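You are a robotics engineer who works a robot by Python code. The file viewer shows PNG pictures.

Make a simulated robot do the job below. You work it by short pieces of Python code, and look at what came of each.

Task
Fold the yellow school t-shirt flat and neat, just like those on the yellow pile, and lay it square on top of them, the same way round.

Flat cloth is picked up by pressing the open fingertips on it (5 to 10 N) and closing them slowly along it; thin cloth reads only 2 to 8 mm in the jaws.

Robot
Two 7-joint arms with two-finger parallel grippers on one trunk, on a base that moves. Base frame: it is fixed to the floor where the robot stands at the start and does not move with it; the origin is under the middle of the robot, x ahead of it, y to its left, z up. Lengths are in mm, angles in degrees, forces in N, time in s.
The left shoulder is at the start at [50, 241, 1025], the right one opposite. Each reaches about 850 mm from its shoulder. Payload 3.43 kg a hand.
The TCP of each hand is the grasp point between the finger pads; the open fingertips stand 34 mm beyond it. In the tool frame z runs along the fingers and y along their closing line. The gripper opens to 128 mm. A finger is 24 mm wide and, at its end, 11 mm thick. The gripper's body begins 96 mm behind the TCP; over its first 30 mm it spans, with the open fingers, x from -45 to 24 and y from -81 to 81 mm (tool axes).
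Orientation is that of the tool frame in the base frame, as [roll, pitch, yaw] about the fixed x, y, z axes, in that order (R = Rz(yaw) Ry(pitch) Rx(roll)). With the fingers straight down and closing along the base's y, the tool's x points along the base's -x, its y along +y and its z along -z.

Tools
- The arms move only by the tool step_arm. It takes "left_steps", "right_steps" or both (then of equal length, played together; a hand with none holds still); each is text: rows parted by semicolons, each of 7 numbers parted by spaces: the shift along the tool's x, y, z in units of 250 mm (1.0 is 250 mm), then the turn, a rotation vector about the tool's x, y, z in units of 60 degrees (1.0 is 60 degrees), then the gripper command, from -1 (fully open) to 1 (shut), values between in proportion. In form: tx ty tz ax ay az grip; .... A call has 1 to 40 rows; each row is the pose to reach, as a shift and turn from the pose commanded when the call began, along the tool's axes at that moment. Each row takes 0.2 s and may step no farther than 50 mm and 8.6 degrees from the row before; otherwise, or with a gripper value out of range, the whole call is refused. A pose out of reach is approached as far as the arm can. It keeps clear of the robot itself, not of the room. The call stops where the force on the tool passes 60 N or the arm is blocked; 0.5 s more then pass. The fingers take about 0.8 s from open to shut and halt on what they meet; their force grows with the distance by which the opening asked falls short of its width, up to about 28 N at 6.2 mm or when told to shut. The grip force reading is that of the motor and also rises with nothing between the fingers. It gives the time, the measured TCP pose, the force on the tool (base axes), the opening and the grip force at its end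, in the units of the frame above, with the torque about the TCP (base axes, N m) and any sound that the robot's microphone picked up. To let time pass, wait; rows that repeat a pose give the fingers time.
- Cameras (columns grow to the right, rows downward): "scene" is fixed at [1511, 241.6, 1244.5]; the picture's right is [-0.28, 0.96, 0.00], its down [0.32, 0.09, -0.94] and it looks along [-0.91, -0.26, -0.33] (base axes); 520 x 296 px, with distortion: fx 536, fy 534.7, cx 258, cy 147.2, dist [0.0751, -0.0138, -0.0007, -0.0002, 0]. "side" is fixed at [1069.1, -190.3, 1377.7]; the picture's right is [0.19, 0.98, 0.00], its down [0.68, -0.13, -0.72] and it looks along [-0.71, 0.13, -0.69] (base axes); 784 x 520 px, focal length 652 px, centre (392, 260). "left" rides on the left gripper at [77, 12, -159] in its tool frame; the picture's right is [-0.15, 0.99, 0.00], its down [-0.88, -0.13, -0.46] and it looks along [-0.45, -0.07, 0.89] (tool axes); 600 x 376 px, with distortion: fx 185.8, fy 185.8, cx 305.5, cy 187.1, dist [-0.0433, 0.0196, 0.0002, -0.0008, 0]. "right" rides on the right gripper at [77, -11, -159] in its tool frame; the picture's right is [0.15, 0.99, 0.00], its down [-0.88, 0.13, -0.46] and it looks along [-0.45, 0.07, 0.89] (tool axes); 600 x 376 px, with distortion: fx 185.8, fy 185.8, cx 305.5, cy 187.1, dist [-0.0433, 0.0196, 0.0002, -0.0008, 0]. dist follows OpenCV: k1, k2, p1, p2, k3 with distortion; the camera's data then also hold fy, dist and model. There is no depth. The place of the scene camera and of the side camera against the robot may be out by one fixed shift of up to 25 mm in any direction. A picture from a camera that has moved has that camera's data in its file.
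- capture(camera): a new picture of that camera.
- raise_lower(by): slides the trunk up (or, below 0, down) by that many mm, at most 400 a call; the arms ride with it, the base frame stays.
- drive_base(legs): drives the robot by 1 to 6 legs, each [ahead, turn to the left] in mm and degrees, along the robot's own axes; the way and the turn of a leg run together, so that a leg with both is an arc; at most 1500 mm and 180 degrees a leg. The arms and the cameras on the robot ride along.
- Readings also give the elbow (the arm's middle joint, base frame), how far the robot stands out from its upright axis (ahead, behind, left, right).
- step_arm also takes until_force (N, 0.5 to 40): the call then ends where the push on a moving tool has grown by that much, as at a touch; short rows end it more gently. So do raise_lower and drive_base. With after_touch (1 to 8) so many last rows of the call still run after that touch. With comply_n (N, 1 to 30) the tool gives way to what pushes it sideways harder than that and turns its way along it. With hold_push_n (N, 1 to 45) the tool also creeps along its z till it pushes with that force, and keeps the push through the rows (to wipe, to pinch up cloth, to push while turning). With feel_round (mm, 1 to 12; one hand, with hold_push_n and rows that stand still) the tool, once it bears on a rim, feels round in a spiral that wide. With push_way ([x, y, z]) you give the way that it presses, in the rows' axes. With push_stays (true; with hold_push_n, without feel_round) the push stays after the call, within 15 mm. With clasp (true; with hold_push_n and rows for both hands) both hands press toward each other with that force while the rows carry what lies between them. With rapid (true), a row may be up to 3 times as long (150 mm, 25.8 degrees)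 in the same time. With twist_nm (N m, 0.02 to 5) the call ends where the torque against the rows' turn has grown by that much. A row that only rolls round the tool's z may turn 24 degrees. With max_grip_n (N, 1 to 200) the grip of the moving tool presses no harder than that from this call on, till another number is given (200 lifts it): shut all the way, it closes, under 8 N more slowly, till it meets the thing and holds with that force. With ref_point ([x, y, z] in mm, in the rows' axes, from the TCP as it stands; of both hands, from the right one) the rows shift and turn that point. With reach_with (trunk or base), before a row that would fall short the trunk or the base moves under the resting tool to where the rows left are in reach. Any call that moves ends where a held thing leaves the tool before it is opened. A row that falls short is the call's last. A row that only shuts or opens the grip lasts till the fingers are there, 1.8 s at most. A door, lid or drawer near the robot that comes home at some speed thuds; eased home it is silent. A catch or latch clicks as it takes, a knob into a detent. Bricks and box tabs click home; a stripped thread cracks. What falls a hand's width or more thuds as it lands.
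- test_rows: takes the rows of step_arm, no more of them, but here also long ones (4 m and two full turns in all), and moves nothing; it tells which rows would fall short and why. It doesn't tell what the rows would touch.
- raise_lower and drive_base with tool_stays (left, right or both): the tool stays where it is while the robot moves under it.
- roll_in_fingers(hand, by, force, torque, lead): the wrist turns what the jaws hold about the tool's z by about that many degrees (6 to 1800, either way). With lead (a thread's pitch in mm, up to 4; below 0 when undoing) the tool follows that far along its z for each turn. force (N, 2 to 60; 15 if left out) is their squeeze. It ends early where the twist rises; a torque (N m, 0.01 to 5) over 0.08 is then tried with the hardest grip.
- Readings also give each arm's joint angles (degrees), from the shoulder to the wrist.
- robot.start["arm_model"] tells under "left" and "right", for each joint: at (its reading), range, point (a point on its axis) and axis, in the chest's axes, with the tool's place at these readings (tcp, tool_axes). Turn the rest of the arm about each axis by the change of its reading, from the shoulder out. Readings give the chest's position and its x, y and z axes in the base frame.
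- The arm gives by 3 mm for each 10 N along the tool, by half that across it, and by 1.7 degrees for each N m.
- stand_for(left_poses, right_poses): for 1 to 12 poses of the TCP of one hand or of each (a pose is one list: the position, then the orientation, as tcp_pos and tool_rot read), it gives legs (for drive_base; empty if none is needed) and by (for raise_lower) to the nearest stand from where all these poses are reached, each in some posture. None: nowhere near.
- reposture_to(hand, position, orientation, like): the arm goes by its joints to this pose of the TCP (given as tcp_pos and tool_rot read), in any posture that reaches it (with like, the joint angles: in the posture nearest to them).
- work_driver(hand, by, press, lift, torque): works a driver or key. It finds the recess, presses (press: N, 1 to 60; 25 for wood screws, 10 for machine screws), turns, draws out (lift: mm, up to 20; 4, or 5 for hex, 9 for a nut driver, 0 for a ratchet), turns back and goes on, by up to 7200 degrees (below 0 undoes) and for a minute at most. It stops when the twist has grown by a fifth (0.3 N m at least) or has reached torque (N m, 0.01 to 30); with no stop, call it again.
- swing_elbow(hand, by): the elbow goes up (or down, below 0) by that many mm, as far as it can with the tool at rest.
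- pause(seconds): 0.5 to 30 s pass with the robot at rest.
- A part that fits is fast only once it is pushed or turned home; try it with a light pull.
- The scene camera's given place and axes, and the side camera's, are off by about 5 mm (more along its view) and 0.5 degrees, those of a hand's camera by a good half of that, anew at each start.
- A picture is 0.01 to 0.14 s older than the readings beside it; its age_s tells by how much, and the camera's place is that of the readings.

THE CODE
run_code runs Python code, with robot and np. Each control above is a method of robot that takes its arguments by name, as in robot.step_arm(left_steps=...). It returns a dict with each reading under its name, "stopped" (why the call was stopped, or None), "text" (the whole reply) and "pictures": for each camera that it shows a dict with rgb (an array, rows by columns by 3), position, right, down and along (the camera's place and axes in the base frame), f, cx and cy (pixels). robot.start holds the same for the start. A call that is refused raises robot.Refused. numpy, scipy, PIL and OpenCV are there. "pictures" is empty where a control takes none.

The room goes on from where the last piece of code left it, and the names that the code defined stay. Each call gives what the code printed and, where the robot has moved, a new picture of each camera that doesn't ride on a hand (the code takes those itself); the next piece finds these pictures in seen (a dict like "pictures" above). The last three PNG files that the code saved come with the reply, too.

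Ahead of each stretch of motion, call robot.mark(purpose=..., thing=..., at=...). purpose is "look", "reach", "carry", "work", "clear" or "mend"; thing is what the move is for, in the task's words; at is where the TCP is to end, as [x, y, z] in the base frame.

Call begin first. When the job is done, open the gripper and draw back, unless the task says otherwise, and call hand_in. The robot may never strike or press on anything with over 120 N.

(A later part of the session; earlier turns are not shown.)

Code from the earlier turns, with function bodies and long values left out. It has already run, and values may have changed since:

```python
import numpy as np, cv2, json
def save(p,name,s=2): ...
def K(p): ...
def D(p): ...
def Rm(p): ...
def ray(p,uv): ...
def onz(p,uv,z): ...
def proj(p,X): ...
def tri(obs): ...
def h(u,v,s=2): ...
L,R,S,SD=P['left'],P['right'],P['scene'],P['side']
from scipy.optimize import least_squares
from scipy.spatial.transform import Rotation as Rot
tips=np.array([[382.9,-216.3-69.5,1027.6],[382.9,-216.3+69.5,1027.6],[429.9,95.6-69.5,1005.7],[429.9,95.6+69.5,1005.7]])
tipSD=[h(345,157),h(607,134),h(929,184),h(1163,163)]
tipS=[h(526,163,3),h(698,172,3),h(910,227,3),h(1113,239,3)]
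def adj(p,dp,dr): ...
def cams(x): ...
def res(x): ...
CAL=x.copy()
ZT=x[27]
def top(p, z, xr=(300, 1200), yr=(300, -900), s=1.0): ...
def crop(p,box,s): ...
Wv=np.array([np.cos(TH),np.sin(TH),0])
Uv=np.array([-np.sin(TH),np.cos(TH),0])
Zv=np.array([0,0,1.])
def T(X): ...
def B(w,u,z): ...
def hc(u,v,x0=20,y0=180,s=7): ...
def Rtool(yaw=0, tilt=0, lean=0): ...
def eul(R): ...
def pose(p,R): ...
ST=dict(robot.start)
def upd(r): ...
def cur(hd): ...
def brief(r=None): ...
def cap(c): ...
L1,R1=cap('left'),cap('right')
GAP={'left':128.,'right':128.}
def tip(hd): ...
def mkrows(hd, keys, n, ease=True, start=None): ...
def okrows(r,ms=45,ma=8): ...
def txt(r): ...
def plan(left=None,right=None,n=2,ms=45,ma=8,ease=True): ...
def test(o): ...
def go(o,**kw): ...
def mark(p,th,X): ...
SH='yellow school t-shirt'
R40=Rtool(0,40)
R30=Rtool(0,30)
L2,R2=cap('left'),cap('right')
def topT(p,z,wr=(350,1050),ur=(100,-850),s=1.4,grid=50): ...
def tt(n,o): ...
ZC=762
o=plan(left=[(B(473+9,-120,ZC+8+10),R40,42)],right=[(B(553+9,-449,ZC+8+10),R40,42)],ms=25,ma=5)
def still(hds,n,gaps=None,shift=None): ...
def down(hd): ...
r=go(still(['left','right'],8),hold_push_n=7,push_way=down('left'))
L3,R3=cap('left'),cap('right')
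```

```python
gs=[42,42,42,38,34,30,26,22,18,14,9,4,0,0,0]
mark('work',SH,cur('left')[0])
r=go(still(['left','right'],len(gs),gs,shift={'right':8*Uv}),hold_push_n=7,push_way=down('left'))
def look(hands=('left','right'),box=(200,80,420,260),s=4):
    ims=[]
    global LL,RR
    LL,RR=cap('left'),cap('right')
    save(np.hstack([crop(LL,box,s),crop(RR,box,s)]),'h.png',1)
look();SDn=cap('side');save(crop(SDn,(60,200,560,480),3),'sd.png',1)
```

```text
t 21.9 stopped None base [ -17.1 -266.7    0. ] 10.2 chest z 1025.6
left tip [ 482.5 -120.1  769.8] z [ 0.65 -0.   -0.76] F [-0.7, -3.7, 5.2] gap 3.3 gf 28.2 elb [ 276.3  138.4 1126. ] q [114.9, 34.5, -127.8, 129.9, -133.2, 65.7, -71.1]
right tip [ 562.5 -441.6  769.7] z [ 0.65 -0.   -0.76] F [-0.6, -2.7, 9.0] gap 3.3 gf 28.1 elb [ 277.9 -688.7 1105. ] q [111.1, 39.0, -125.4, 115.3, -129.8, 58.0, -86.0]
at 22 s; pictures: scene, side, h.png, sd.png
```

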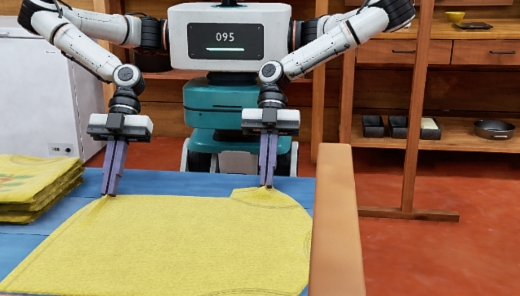

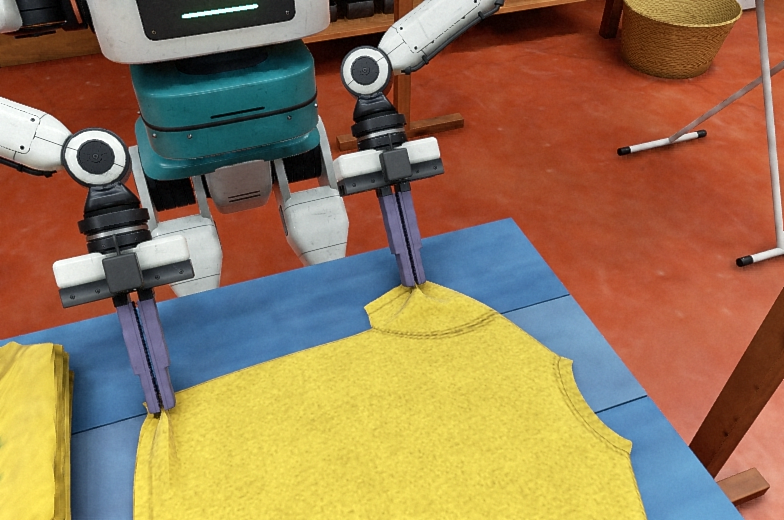

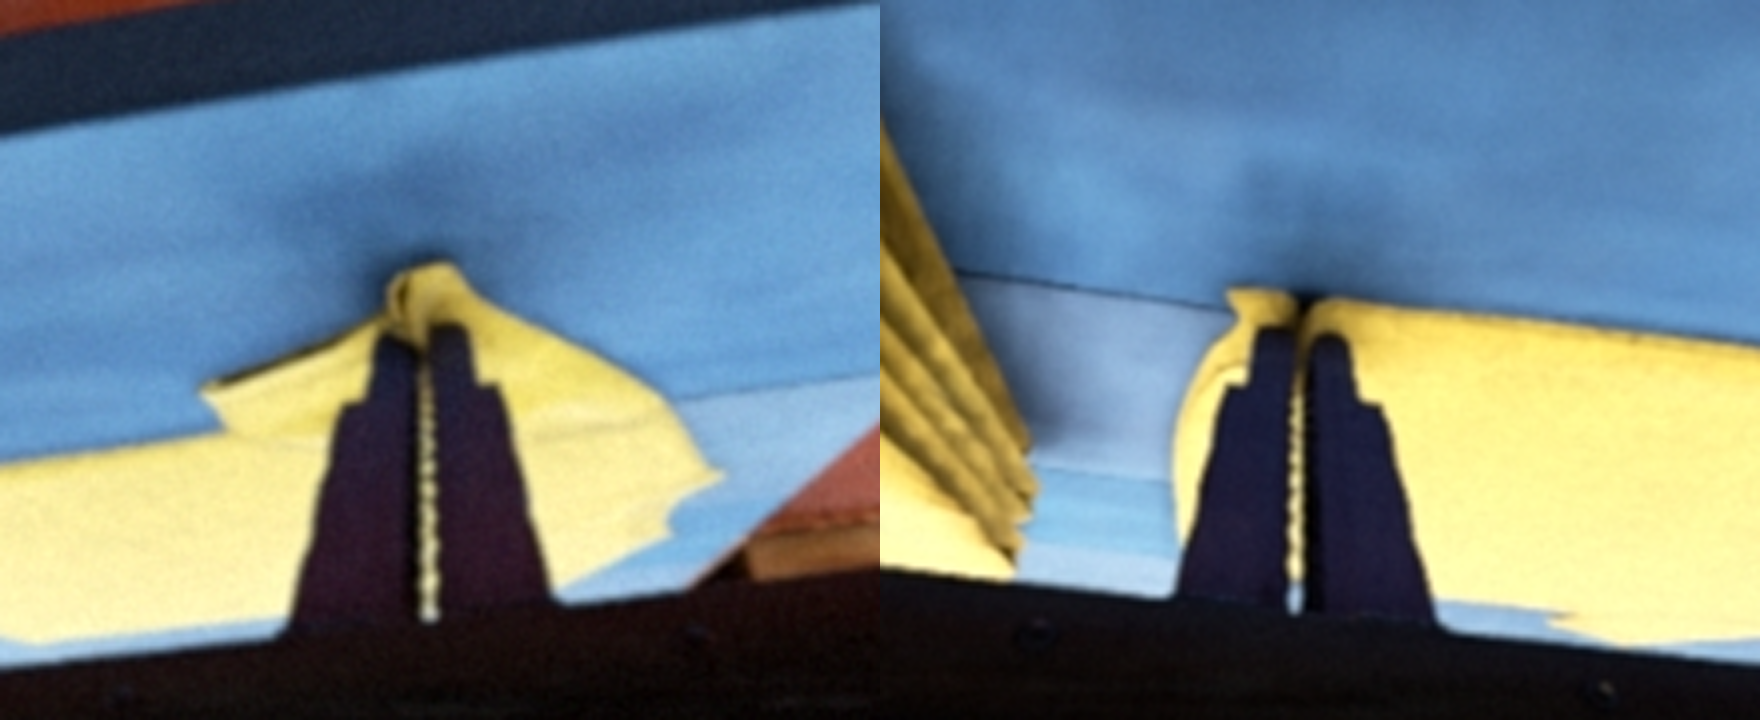

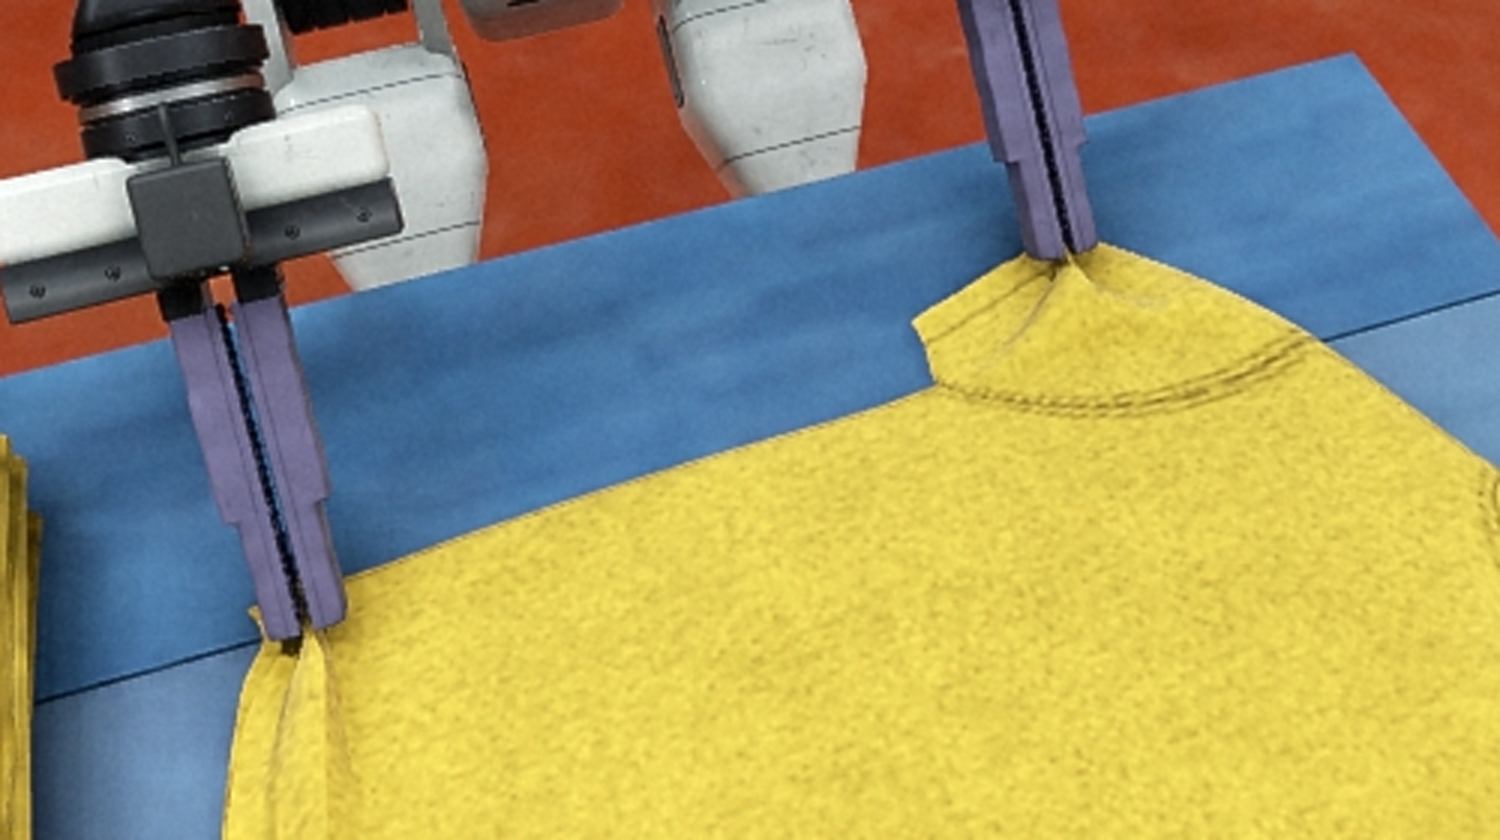

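```python
tl,tr=T(tip('left')),T(tip('right'))
def K3(w,u,z,tilt,gap=0,yaw=0,lean=0): return (B(w,u,z),Rtool(yaw,tilt,lean),gap)
o=plan(left=[K3(tl[0]-20,-120,782,37),K3(tl[0]-90,-120,785,22),K3(tl[0]-172,-120,785,6)],
       right=[K3(tr[0]-20,-442,782,37),K3(tr[0]-90,-442,785,22),K3(tr[0]-172,-442,785,6)],ms=16,ma=4)
test(o)
mark('work',SH,B(tl[0]-175,-120,819))
go(o);look();SDn=cap('side');save(topT(SDn,762,(250,850),(100,-600),2),'sd.png',1)
```

```text
19 rows: every row is in reach
t 26.2 stopped None base [ -17.1 -266.7    0. ] 10.2 chest z 1026.2
left tip [ 310.3 -119.7  783.2] z [ 0.09  0.   -1.  ] F [-1.6, -3.9, 0.0] gap 3.3 gf 27.7 elb [ 246.4  159.8 1154. ] q [123.0, 39.7, -117.9, 135.2, -81.2, 68.8, -91.8]
right tip [ 389.6 -441.2  780.9] z [ 0.09  0.   -1.  ] F [1.4, 0.7, 0.4] gap 3.3 gf 27.9 elb [ 250.4 -707.3 1133. ] q [119.3, 43.6, -119.1, 121.3, -81.0, 70.9, -107.5]
at 26 s; pictures: scene, side, h.png, sd.png
```

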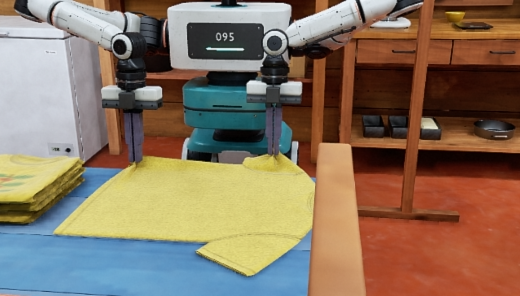

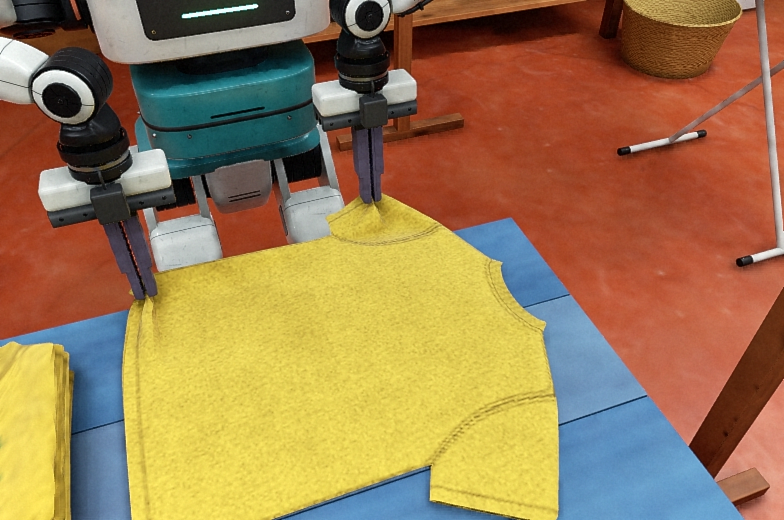

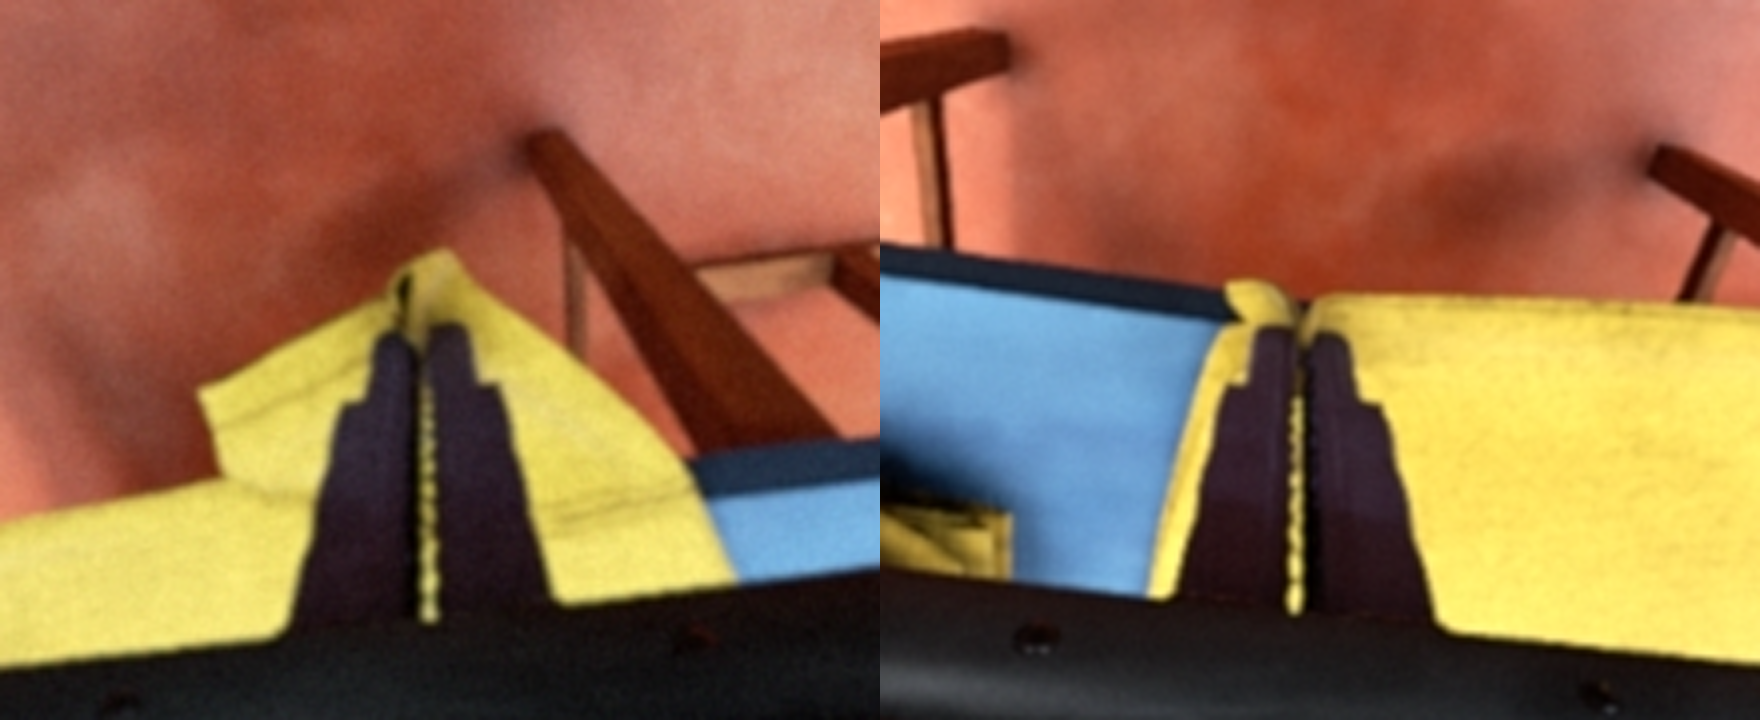

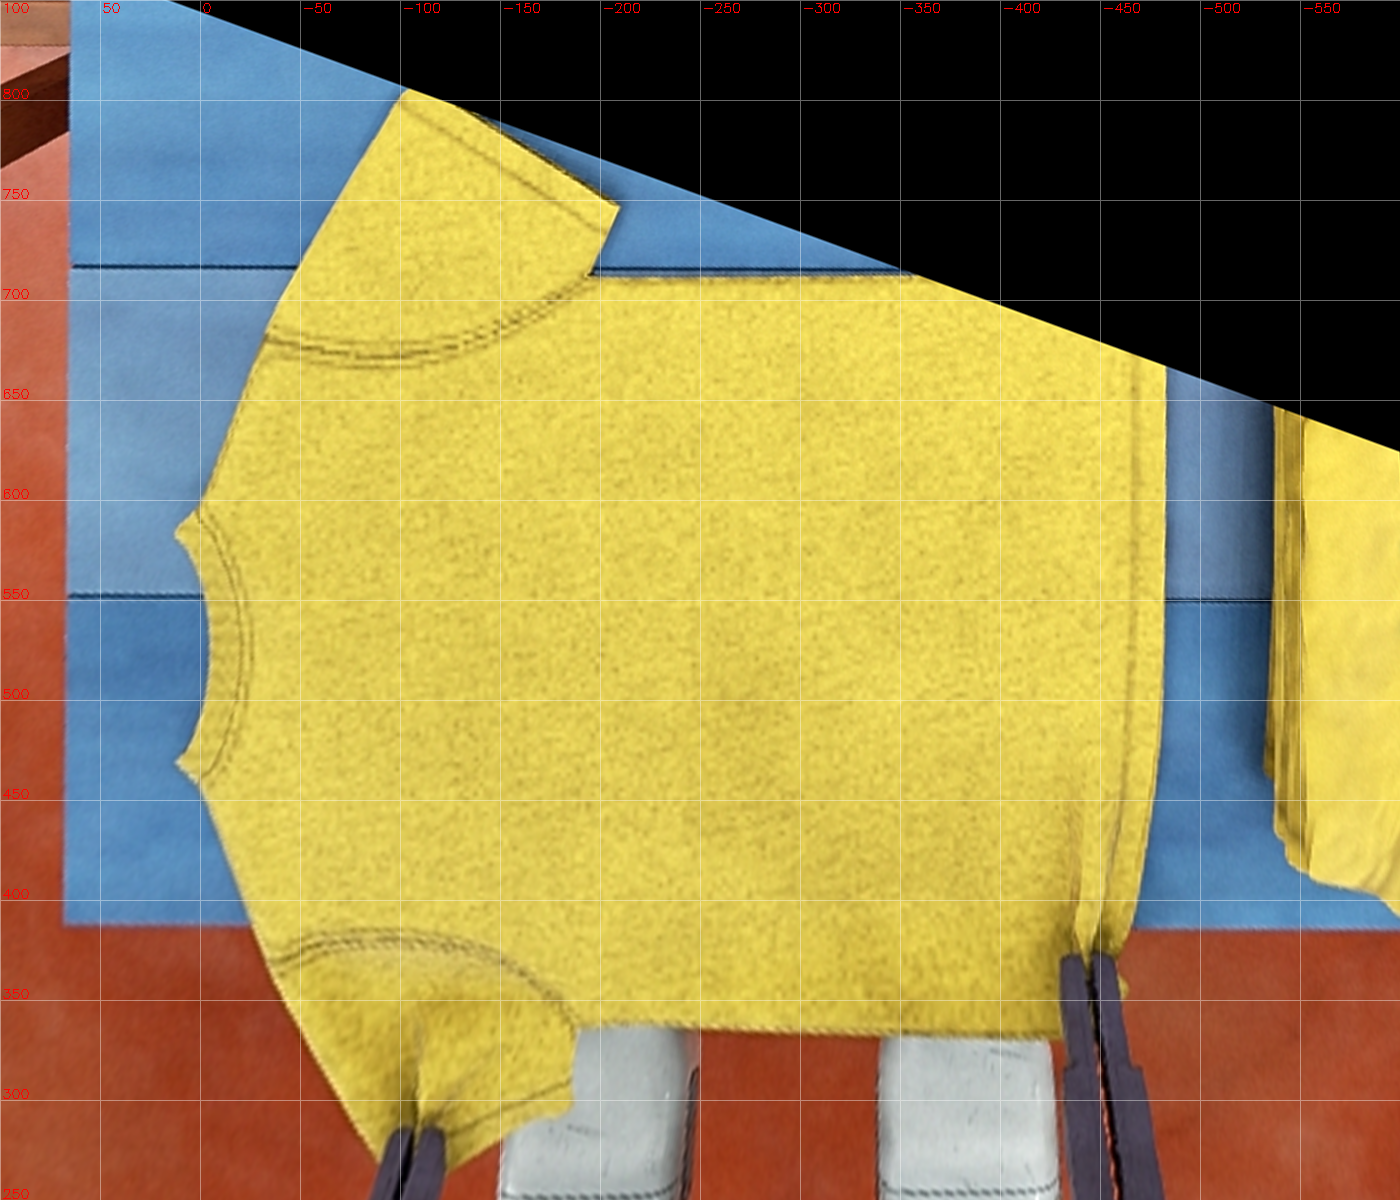

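```python
L4,R4,SD4,S4=LL,RR,robot.capture(camera='side')['pictures']['side'],robot.capture(camera='scene')['pictures']['scene']
raw={'L':L,'R':R,'S':S,'SD':SD,'L1':L1,'R1':R1,'L2':L2,'R2':R2,'L3':L3,'R3':R3}
def adjh(p,dp,dr):
    M=Rm(p).T;return adj(p,M@dp,M@dr)
pts2=[ (0,{'L':h(639,208),'R':h(877,298),'SD':h(1023,436),'L1':h(819,216),'R1':h(996,344),'L2':h(938,55),'L3':h(1163,100)}),
 (0,{'L':h(9,425),'R':h(175,310),'L1':h(63,320),'R1':h(301,229)}),
 (3,{'L':h(514,296),'R':h(744,335),'SD':h(832,527),'S':h(822,546,3),'L2':h(635,186),'R2':h(1177,203),'L1':h(669,278),'R1':h(872,358)}),
 (3,{'R':h(665,379),'SD':h(712,629),'S':h(678,570,3),'L2':h(522,280),'R2':h(935,259),'L1':h(593,338)}),
 (3,{'L':h(307,438),'R':h(471,404),'SD':h(248,809),'S':h(280,577,3),'L2':h(256,349),'R2':h(580,237),'L1':h(395,387),'R1':h(589,382),'R3':h(551,298)}),
 (2,{'L':h(656,418),'SD':h(1166,732),'L2':h(751,356),'R2':h(988,394),'L1':h(762,424)}),
 (2,{'R':h(672,398),'SD':h(752,669),'S':h(688,598,3),'L1':h(607,361),'L2':h(548,303),'R2':h(918,292)}),
 (0,{'L':h(673,342),'SD':h(1139,589),'L2':h(830,280),'R2':h(1150,346)}),
 (0,{'L':h(697,442),'SD':h(1294,791)}),
]
def cams2(x):
    o={}
    for k,p in raw.items():
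        if k[0]=='L': o[k]=adjh(p,x[0:3],x[3:6])
        elif k[0]=='R': o[k]=adjh(p,x[6:9],x[9:12])
    o['S']=adj(S,x[12:15]+x[24:27],x[15:18]);o['SD']=adj(SD,x[18:21]+x[24:27],x[21:24]);return o
# fingertip ends seen by the side camera in known poses
Rt=Rtool(0,40.3);tp=[];tuv=[]
for c,R_,g,uvs in [(B(482.1,-119.3,769.9),Rt,41.1,[(394,289),(433,279)]),(B(562.3,-448.6,769.7),Rt,41.1,[(129,420),(180,406)]),
                   (B(464.7,-130.6,873.1),Rtool(0,30),50,[(378,222),(426,211)]),(B(515.1,-452.4,883.6),Rtool(0,30),50,[(88,318),(151,304)])]:
    for sgn,uv in zip([-1,1],uvs): tp.append(c+sgn*(g/2+5.5)*R_[:,1]-6*R_[:,0]);tuv.append(uv)
tp=np.array(tp);tuv=np.array(tuv)
def res2(x):
    C=cams2(x);r=[]
    for i,(dz,o) in enumerate(pts2):
        X=[x[28+2*i],x[29+2*i],x[27]+dz]
        for c,uv in o.items(): r+=list((proj(C[c],X)[0]-uv)/0.7)
    r+=list(((proj(C['SD'],tips)-tipSD)/2).ravel())+list(((proj(C['S'],tips)-tipS)/1.5).ravel())+list(((proj(C['SD'],tp)-tuv)/2).ravel())
    r+=list(x[0:3]/2.5)+list(x[3:6]/.3)+list(x[6:9]/2.5)+list(x[9:12]/.3)+list(x[12:15]/5)+list(x[15:18]/.5)+list(x[18:21]/5)+list(x[21:24]/.5)+list(x[24:27]/15)+[(x[27]-761)/1.5]
    return np.array(r)
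sol=least_squares(res2,CAL,loss='soft_l1');x=sol.x;print(x[:27].reshape(-1,3).round(2),x[27]);print(T(np.c_[x[28:].reshape(-1,2),np.zeros(9)]));print(res2(x).round(1))
CAL=x.copy();ZT=x[27]
def cap(c):
    p=robot.capture(camera=c)['pictures'][c]
    if c=='side': return adj(p,CAL[18:21]+CAL[24:27],CAL[21:24])
    if c=='scene': return adj(p,CAL[12:15]+CAL[24:27],CAL[15:18])
    return adjh(p,CAL[0:3],CAL[3:6]) if c=='left' else adjh(p,CAL[6:9],CAL[9:12])
C2=cams2(CAL)
save(topT(cap('side'),ZT+3,(250,850),(100,-600),2),'sd.png',1);save(topT(cap('scene'),ZT+3,(250,850),(100,-600),2),'s.png',1);save(topT(C2['R2'],815,(400,750),(-470,-780),3,25),'c.png',1)
```

```text
[[ 1.51  1.1  -2.8 ]
 [ 0.39  0.05 -0.07]
 [ 0.75  1.33 -4.71]
 [ 0.38  0.44 -0.14]
 [ 5.56 -1.4   0.66]
 [ 0.   -0.16  0.41]
 [-4.98  2.91 -1.46]
 [ 0.26  0.19  0.24]
 [ 1.73 14.75 -7.5 ]] 760.3594828125641
[[ 392.6   68.3    0. ]
 [ 391.  -847.4    0. ]
 [ 439.3 -101.6    0. ]
 [ 501.6 -203.     0. ]
 [ 537.3 -481.9    0. ]
 [ 662.3   18.2    0. ]
 [ 535.5 -189.4    0. ]
 [ 556.2   67.1    0. ]
 [ 721.4   65.1    0. ]]
[-0.7  0.1  0.2 -0.  -0.4 -0.5  0.4 -0.1  1.6  0.6  0.3 -0.8 -0.1  0.6
 -0.4 -0.3 -1.   0.4  0.5 -0.3  0.4  0.4 -0.8  0.3 -0.4 -0.2 -1.7  1.2
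  1.8  0.6  1.4  0.7  0.2 -0.6  0.7  0.  -0.7  0.1  0.2 -0.9  1.5  2.6
 -0.6  2.2 -1.2 -1.4  0.3 -0.2 -0.2  0.1  0.2  0.3  0.6 -0.6 -0.   0.2
  0.1 -0.2 -0.6 -0.1  0.  -0.6 -0.2  1.1  0.4 -0.4 -0.1  1.5  1.   0.4
 -1.4  0.   1.5 -0.2 -1.3  1.   1.2 -0.5  1.1  0.1  0.6 -1.  -0.3 -0.5
  0.1 -0.2 -0.5  0.3 -1.7 -0.2  0.1 -0.5  0.5 -0.4 -1.6 -0.2 -0.   0.2
  1.  -0.3 -0.3  0.3  0.9 -1.6 -0.4 -1.  -0.9 -1.  -0.7 -1.  -0.1 -0.5
 -0.3 -0.4 -0.2 -0.4 -0.1 -0.5  1.2  0.8  0.7  0.8  0.5 -0.4  0.2 -0.6
  0.7  0.7  0.9  0.6 -0.8  0.3 -0.1 -0.5  0.6  0.4 -1.1  1.3  0.2 -0.2
  0.3  0.5 -1.9  1.3  1.5 -0.5  1.1 -0.3  0.1  0.  -0.3  0.8 -1.   0.6
 -0.3  0.5  0.4  0.5  0.1  1.  -0.5 -0.4]
at 26 s; pictures: sd.png, s.png, c.png
```

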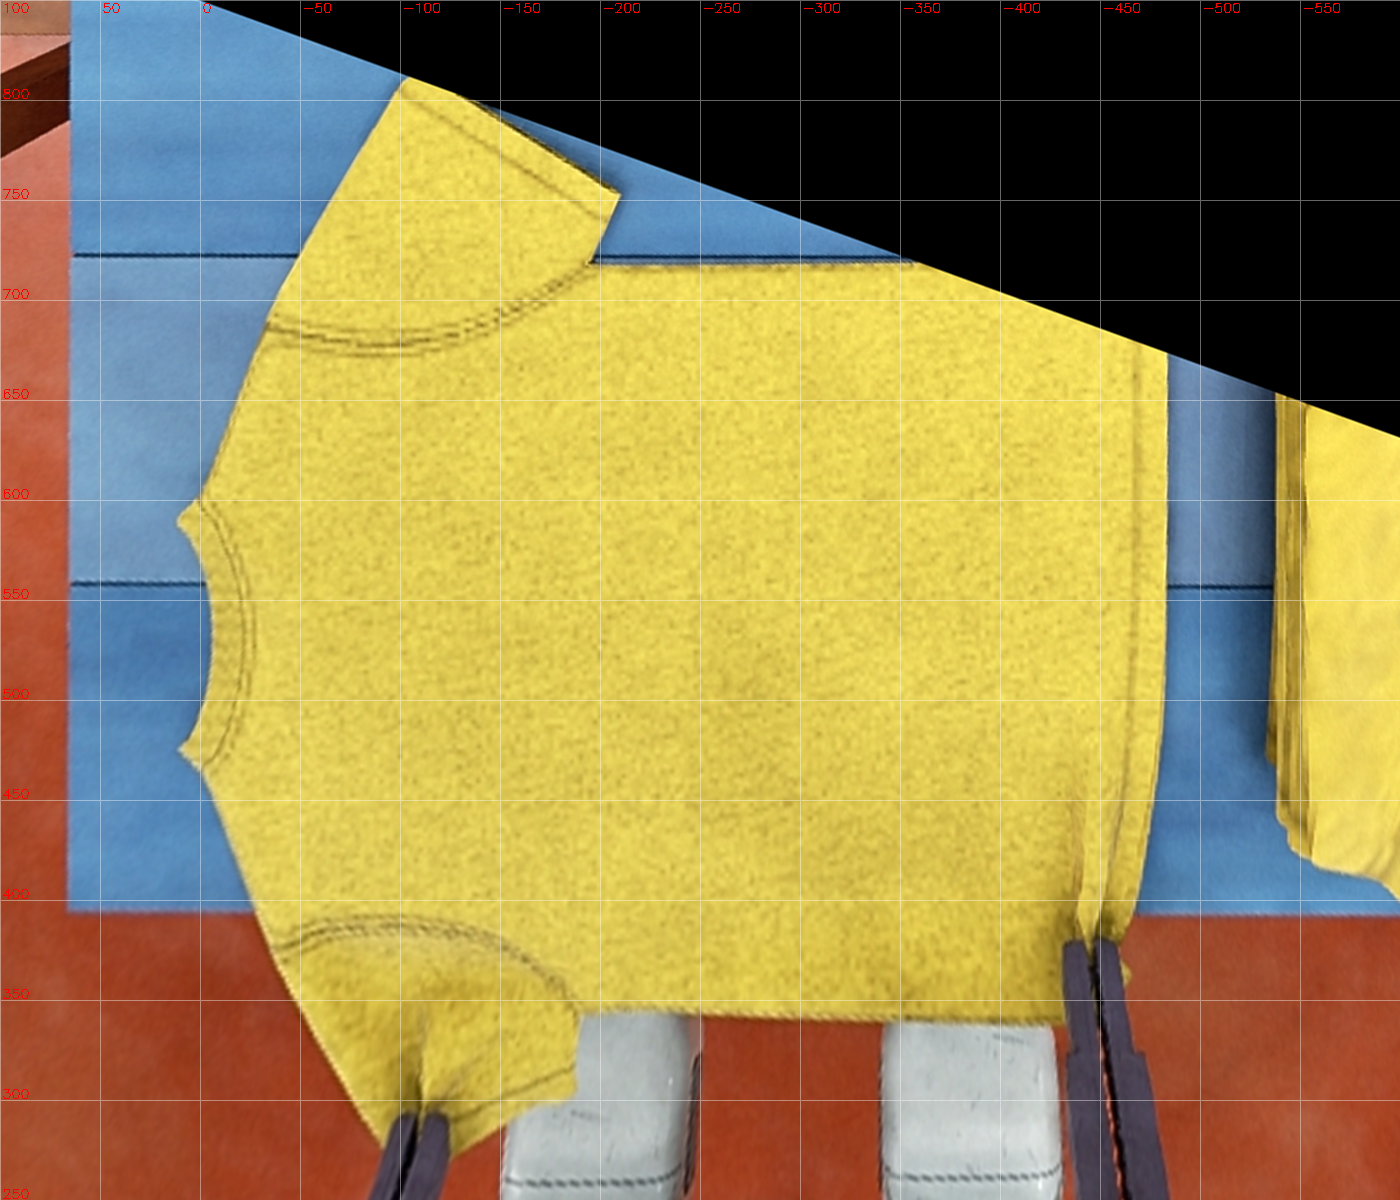

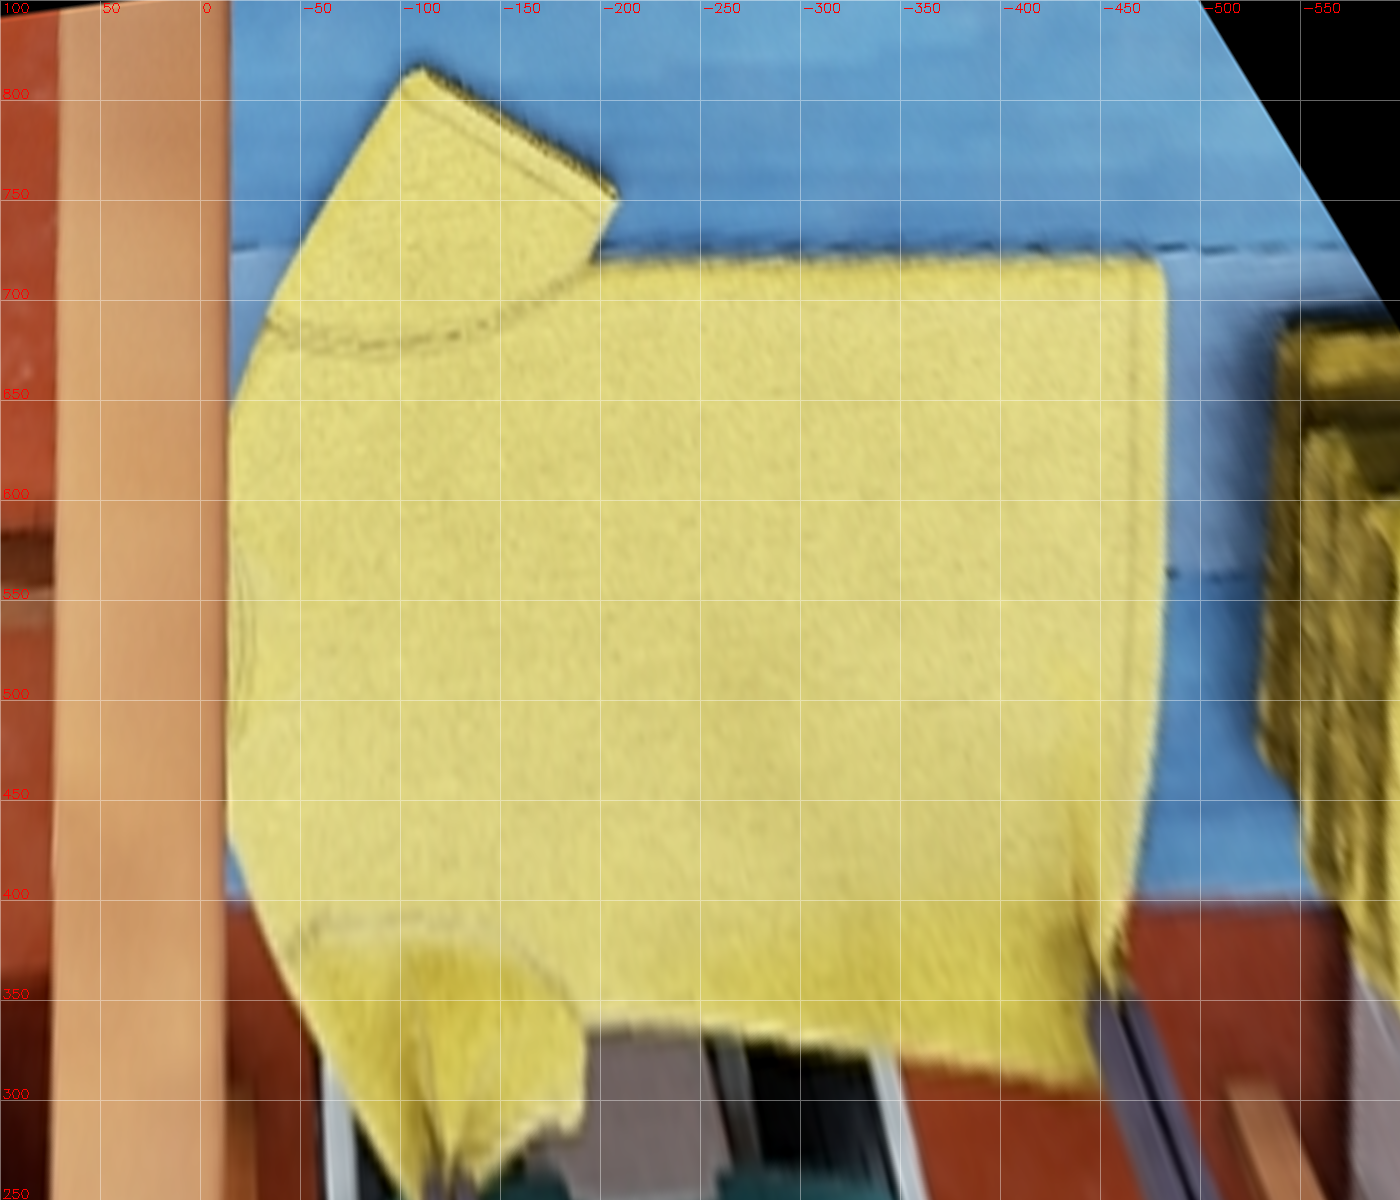

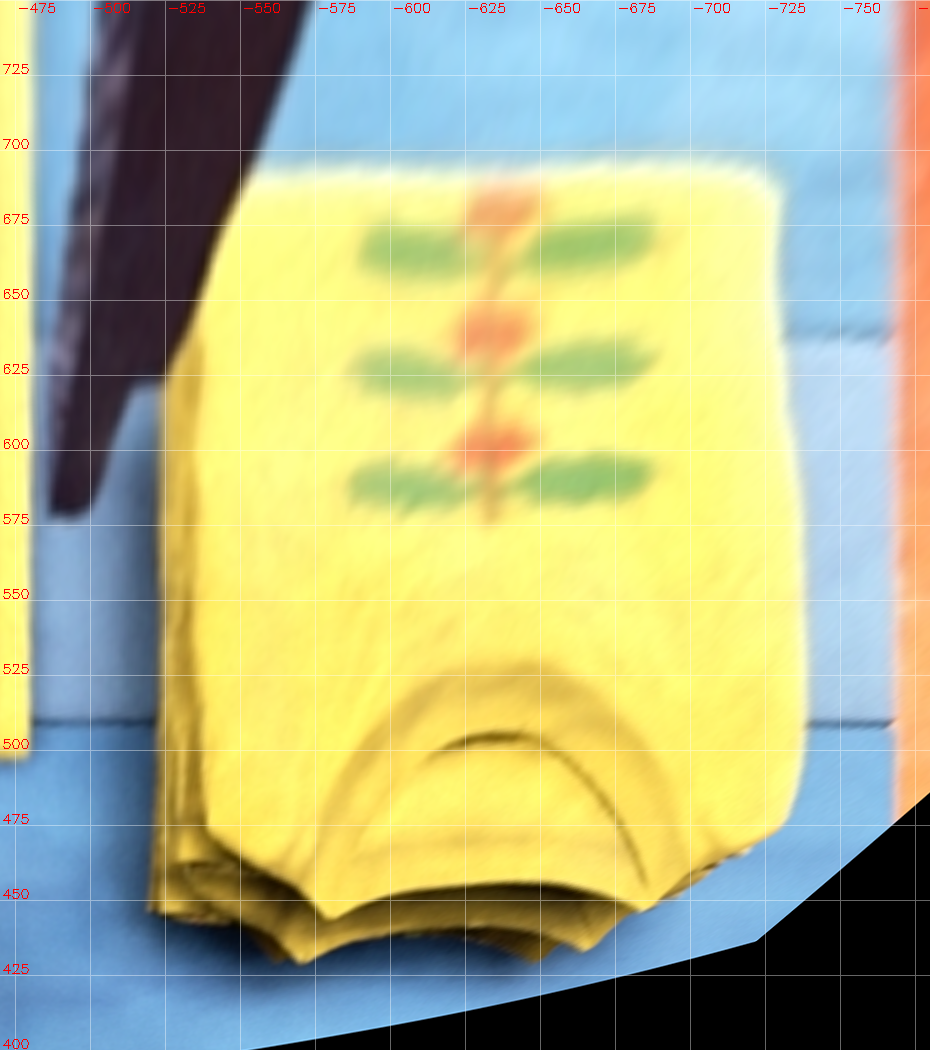

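```python
def KG(w,u,z,tilt,gap=0,ex=11,yaw=0,lean=0):
    # the held point is the fingertip edge at tool x = ex
    R_=Rtool(yaw,tilt,lean);return (B(w,u,z)-ex*R_[:,0],R_,gap)
def arc(wf,r,ph,u,tilt,sg=1,ex=11,z0=765): 
    return KG(wf-sg*r*np.cos(np.radians(ph)),u,z0+r*np.sin(np.radians(ph)),tilt,0,ex)
phs=[30,50,70,90];tl_=[-2,-10,-18,-25]
o=plan(left=[arc(438,r_,p_,-120,t_) for r_,p_,t_ in zip([141,140,139,138],phs,tl_)],
       right=[arc(438,r_,p_,-442,t_) for r_,p_,t_ in zip([63,63,63,63],phs,tl_)],ms=22,ma=4)
test(o)
mark('work',SH,B(463,-120,929))
go(o);look()
```

```text
13 rows: every row is in reach
t 29.3 stopped None base [ -17.2 -266.7    0. ] 10.2 chest z 1025.8
left tip [ 447.1 -120.5  899. ] z [-0.42 -0.   -0.91] F [-2.0, -2.3, -1.2] gap 3.3 gf 28.0 elb [ 314.1   50.8 1135. ] q [112.6, 17.3, -110.3, 59.8, -48.9, 109.3, -139.0]
right tip [ 447.8 -441.9  823.9] z [-0.42 -0.   -0.91] F [-1.1, 0.3, -0.9] gap 3.3 gf 28.1 elb [ 318.  -614.4 1107. ] q [107.8, 23.8, -114.2, 67.5, -53.0, 100.8, -140.7]
at 30 s; pictures: scene, side, h.png
```

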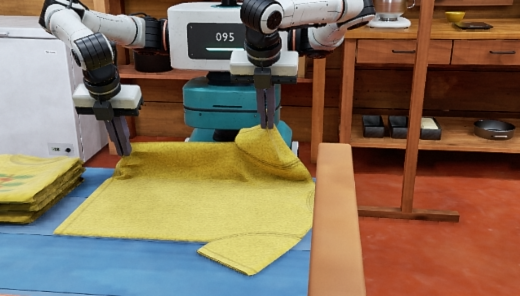

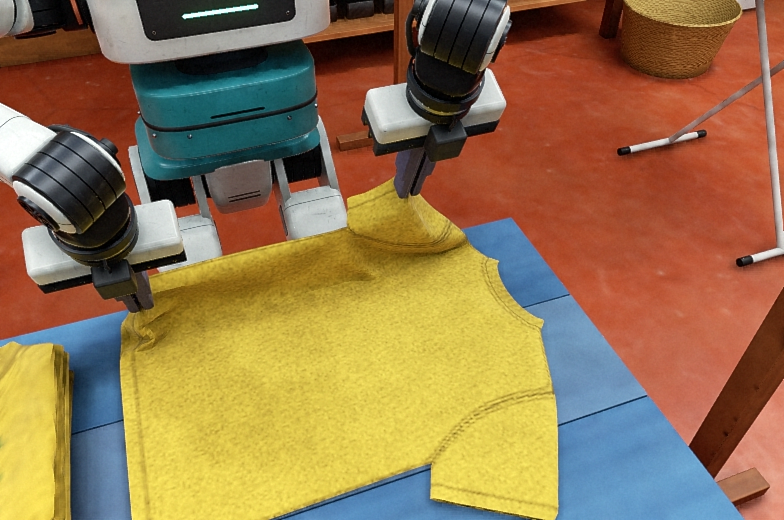

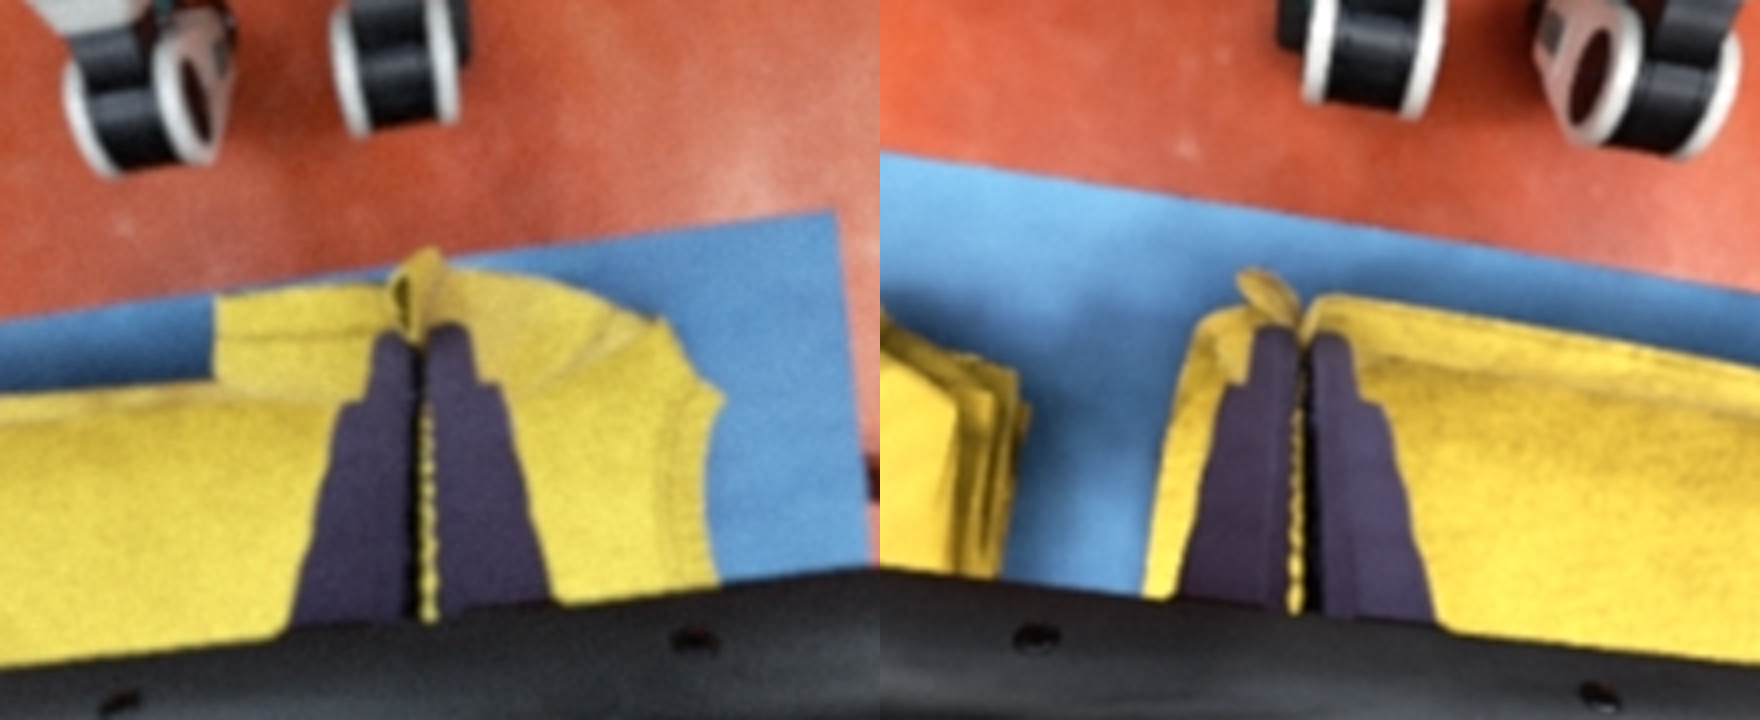

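```python
AM=robot.start['arm_model']
def fk(hd,q):
    m=AM[hd];Rr=np.eye(3);t=np.zeros(3);pts=[]
    for i in range(7):
        a=np.array(m['axis'][i]);p=np.array(m['point'][i]);pts.append(Rr@p+t)
        M=Rot.from_rotvec(a/np.linalg.norm(a)*np.radians(q[i]-m['at'][i])).as_matrix()
        t=Rr@(p-M@p)+t;Rr=Rr@M
    return Rr@np.array(m['tcp'])+t,Rr@np.array(m['tool_axes']).T,np.array(pts)
def ik(hd,tipB,R_,stand,q0=None,marg=4):
    # stand: (w,u,heading rel. table,chest z)
    Rc=Rot.from_euler('z',9.7+stand[2],degrees=True).as_matrix();c=B(stand[0],stand[1],stand[3])
    p=Rc.T@(tipB-34*R_[:,2]-c);Rt=Rc.T@R_;rg=np.array(AM[hd]['range']);lo,hi=rg[:,0]+marg,rg[:,1]-marg
    q0=np.clip(np.array(ST[hd+'_joint angles']) if q0 is None else q0,lo+.1,hi-.1)
    def f(q):
        a,b,_=fk(hd,q);return np.r_[a-p,np.degrees(Rot.from_matrix(Rt.T@b).as_rotvec())*3,(q-q0)*0.01]
    s=least_squares(f,q0,bounds=(lo,hi));e=np.linalg.norm(s.fun[:6])
    return round(e,1),s.x.round(),T(fk(hd,s.x)[2][3]@Rc.T+c).round()
for cz in [1025,1125,1225]:
  for sw in [170,215]:
    st=(sw,-267,0,cz);print(st)
    for nm,hd,k in [('nearEndL',"left",KG(570,-120,790,-45)),('nearEndR','right',KG(490,-442,790,-45)),('nearEndL35',"left",KG(570,-120,790,-35)),
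                    ('farL-15','left',KG(778,-120,763,-15,ex=-11)),('farL0','left',KG(778,-120,763,0,ex=0)),('farR-25','right',KG(703,-447,763,-25,ex=-11))]:
        print('  ',nm,*ik(hd,k[0],k[1],st))
```

```text
(170, -267, 0, 1025)
   nearEndL 0.0 [  96.   15. -115.   55.  -45.  111. -142.] [ 523.   37. 1048.]
   nearEndR 0.0 [ 102.   30. -118.   85.  -44.  100. -133.] [ 493. -648. 1073.]
   nearEndL35 0.0 [ 101.   21. -114.   70.  -49.  101. -137.] [ 511.   70. 1076.]
   farL-15 7.8 [  92.   -5. -117.    8.  -59.  101. -168.] [ 527.  -72. 1027.]
   farL0 0.0 [ 102.   13. -116.   52.  -66.   79. -146.] [ 521.   29. 1080.]
   farR-25 0.0 [  97.   11. -116.   38.  -56.  104. -156.] [ 527. -548. 1053.]
(215, -267, 0, 1025)
   nearEndL 0.0 [  99.   22. -115.   73.  -43.  104. -135.] [ 557.   74. 1061.]
   nearEndR 0.0 [ 104.   35. -119.   98.  -43.   95. -128.] [ 524. -670. 1081.]
   nearEndL35 0.0 [ 104.   27. -115.   84.  -48.   96. -130.] [ 543.   98. 1086.]
   farL-15 0.0 [  99.   10. -115.   44.  -59.   94. -150.] [ 570.   12. 1067.]
   farL0 0.0 [ 105.   21. -116.   70.  -69.   77. -136.] [ 552.   69. 1095.]
   farR-25 0.0 [ 101.   21. -116.   61.  -55.   97. -145.] [ 557. -602. 1075.]
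(170, -267, 0, 1125)
   nearEndL 0.0 [  85.   11. -117.   46.  -50.  105. -149.] [ 526.   15. 1087.]
   nearEndR 0.0 [  91.   27. -120.   79.  -50.   93. -138.] [ 505. -631. 1118.]
   nearEndL35 0.0 [  91.   19. -117.   65.  -54.   93. -141.] [ 520.   56. 1122.]
   farL-15 12.2 [  83.   -5. -117.    8.  -62.   91. -168.] [ 524.  -72. 1077.]
   farL0 0.0 [  92.   11. -119.   48.  -68.   70. -147.] [ 528.   18. 1126.]
   farR-25 0.0 [  86.    7. -118.   29.  -58.   97. -161.] [ 528. -526. 1093.]
(215, -267, 0, 1125)
   nearEndL 0.0 [  88.   19. -118.   66.  -49.   98. -140.] [ 564.   57. 1104.]
   nearEndR 0.0 [  92.   31. -122.   91.  -51.   87. -132.] [ 539. -654. 1126.]
   nearEndL35 0.0 [  93.   24. -118.   80.  -54.   87. -134.] [ 555.   85. 1133.]
   farL-15 0.0 [  89.    8. -118.   39.  -61.   85. -153.] [ 5.740e+02 -1.000e+00  1.112e+03]
   farL0 0.0 [  96.   19. -119.   67.  -74.   67. -136.] [ 563.   59. 1144.]
   farR-25 0.0 [  91.   18. -118.   56.  -59.   89. -149.] [ 565. -588. 1121.]
(170, -267, 0, 1225)
   nearEndL 0.1 [  68.   -4. -119.   12.  -56.  107. -165.] [ 502.  -64. 1101.]
   nearEndR 0.0 [  78.   21. -122.   65.  -55.   88. -145.] [ 508. -601. 1153.]
   nearEndL35 0.0 [  79.   13. -119.   51.  -57.   88. -148.] [ 519.   25. 1158.]
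   farL-15 25.9 [  73.   -5. -109.    8.  -72.   79. -168.] [ 512.  -70. 1130.]
   farL0 0.0 [  79.    4. -122.   32.  -67.   64. -155.] [ 523.  -20. 1157.]
   farR-25 9.8 [  70.    0.  -91.   12.  -89.   92. -168.] [ 512. -489. 1120.]
(215, -267, 0, 1225)
   nearEndL 0.0 [  75.   12. -119.   49.  -54.   94. -149.] [ 559.   20. 1137.]
   nearEndR 0.0 [  80.   25. -124.   79.  -56.   82. -139.] [ 545. -626. 1163.]
   nearEndL35 0.0 [  82.   19. -121.   69.  -59.   81. -140.] [ 559.   59. 1171.]
   farL-15 0.9 [  73.   -6. -120.    8.  -60.   84. -168.] [ 555.  -73. 1125.]
   farL0 0.0 [  84.   14. -122.   57.  -75.   59. -140.] [ 567.   33. 1184.]
   farR-25 0.0 [  79.   12. -120.   41.  -61.   83. -156.] [ 564. -553. 1154.]
at 30 s; pictures: none, as the robot has not moved
```

```python
mark('work',SH,cur('left')[0])
r=robot.drive_base(legs=[[226,0]],tool_stays='both');brief(r)
SDn=cap('side');save(topT(SDn,ZT+3,(350,850),(100,-600),2),'sd.png',1)
```

```text
t 35.4 stopped None base [ 211.6 -267.8    0. ] 10.6 chest z 1025.7
left tip [ 447.2 -119.9  898.7] z [-0.42 -0.   -0.91] F [0.2, -1.9, -0.8] gap 3.3 gf 28.0 elb [ 460.   162.8 1170. ] q [126.7, 39.9, -107.2, 120.3, -38.5, 90.3, -107.2]
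right tip [ 448.5 -441.3  823.5] z [-0.42  0.   -0.91] F [0.0, 0.1, 0.1] gap 3.3 gf 28.0 elb [ 464.7 -717.6 1133. ] q [120.6, 46.9, -115.3, 126.8, -50.3, 84.4, -110.2]
at 36 s; pictures: scene, side, sd.png
```

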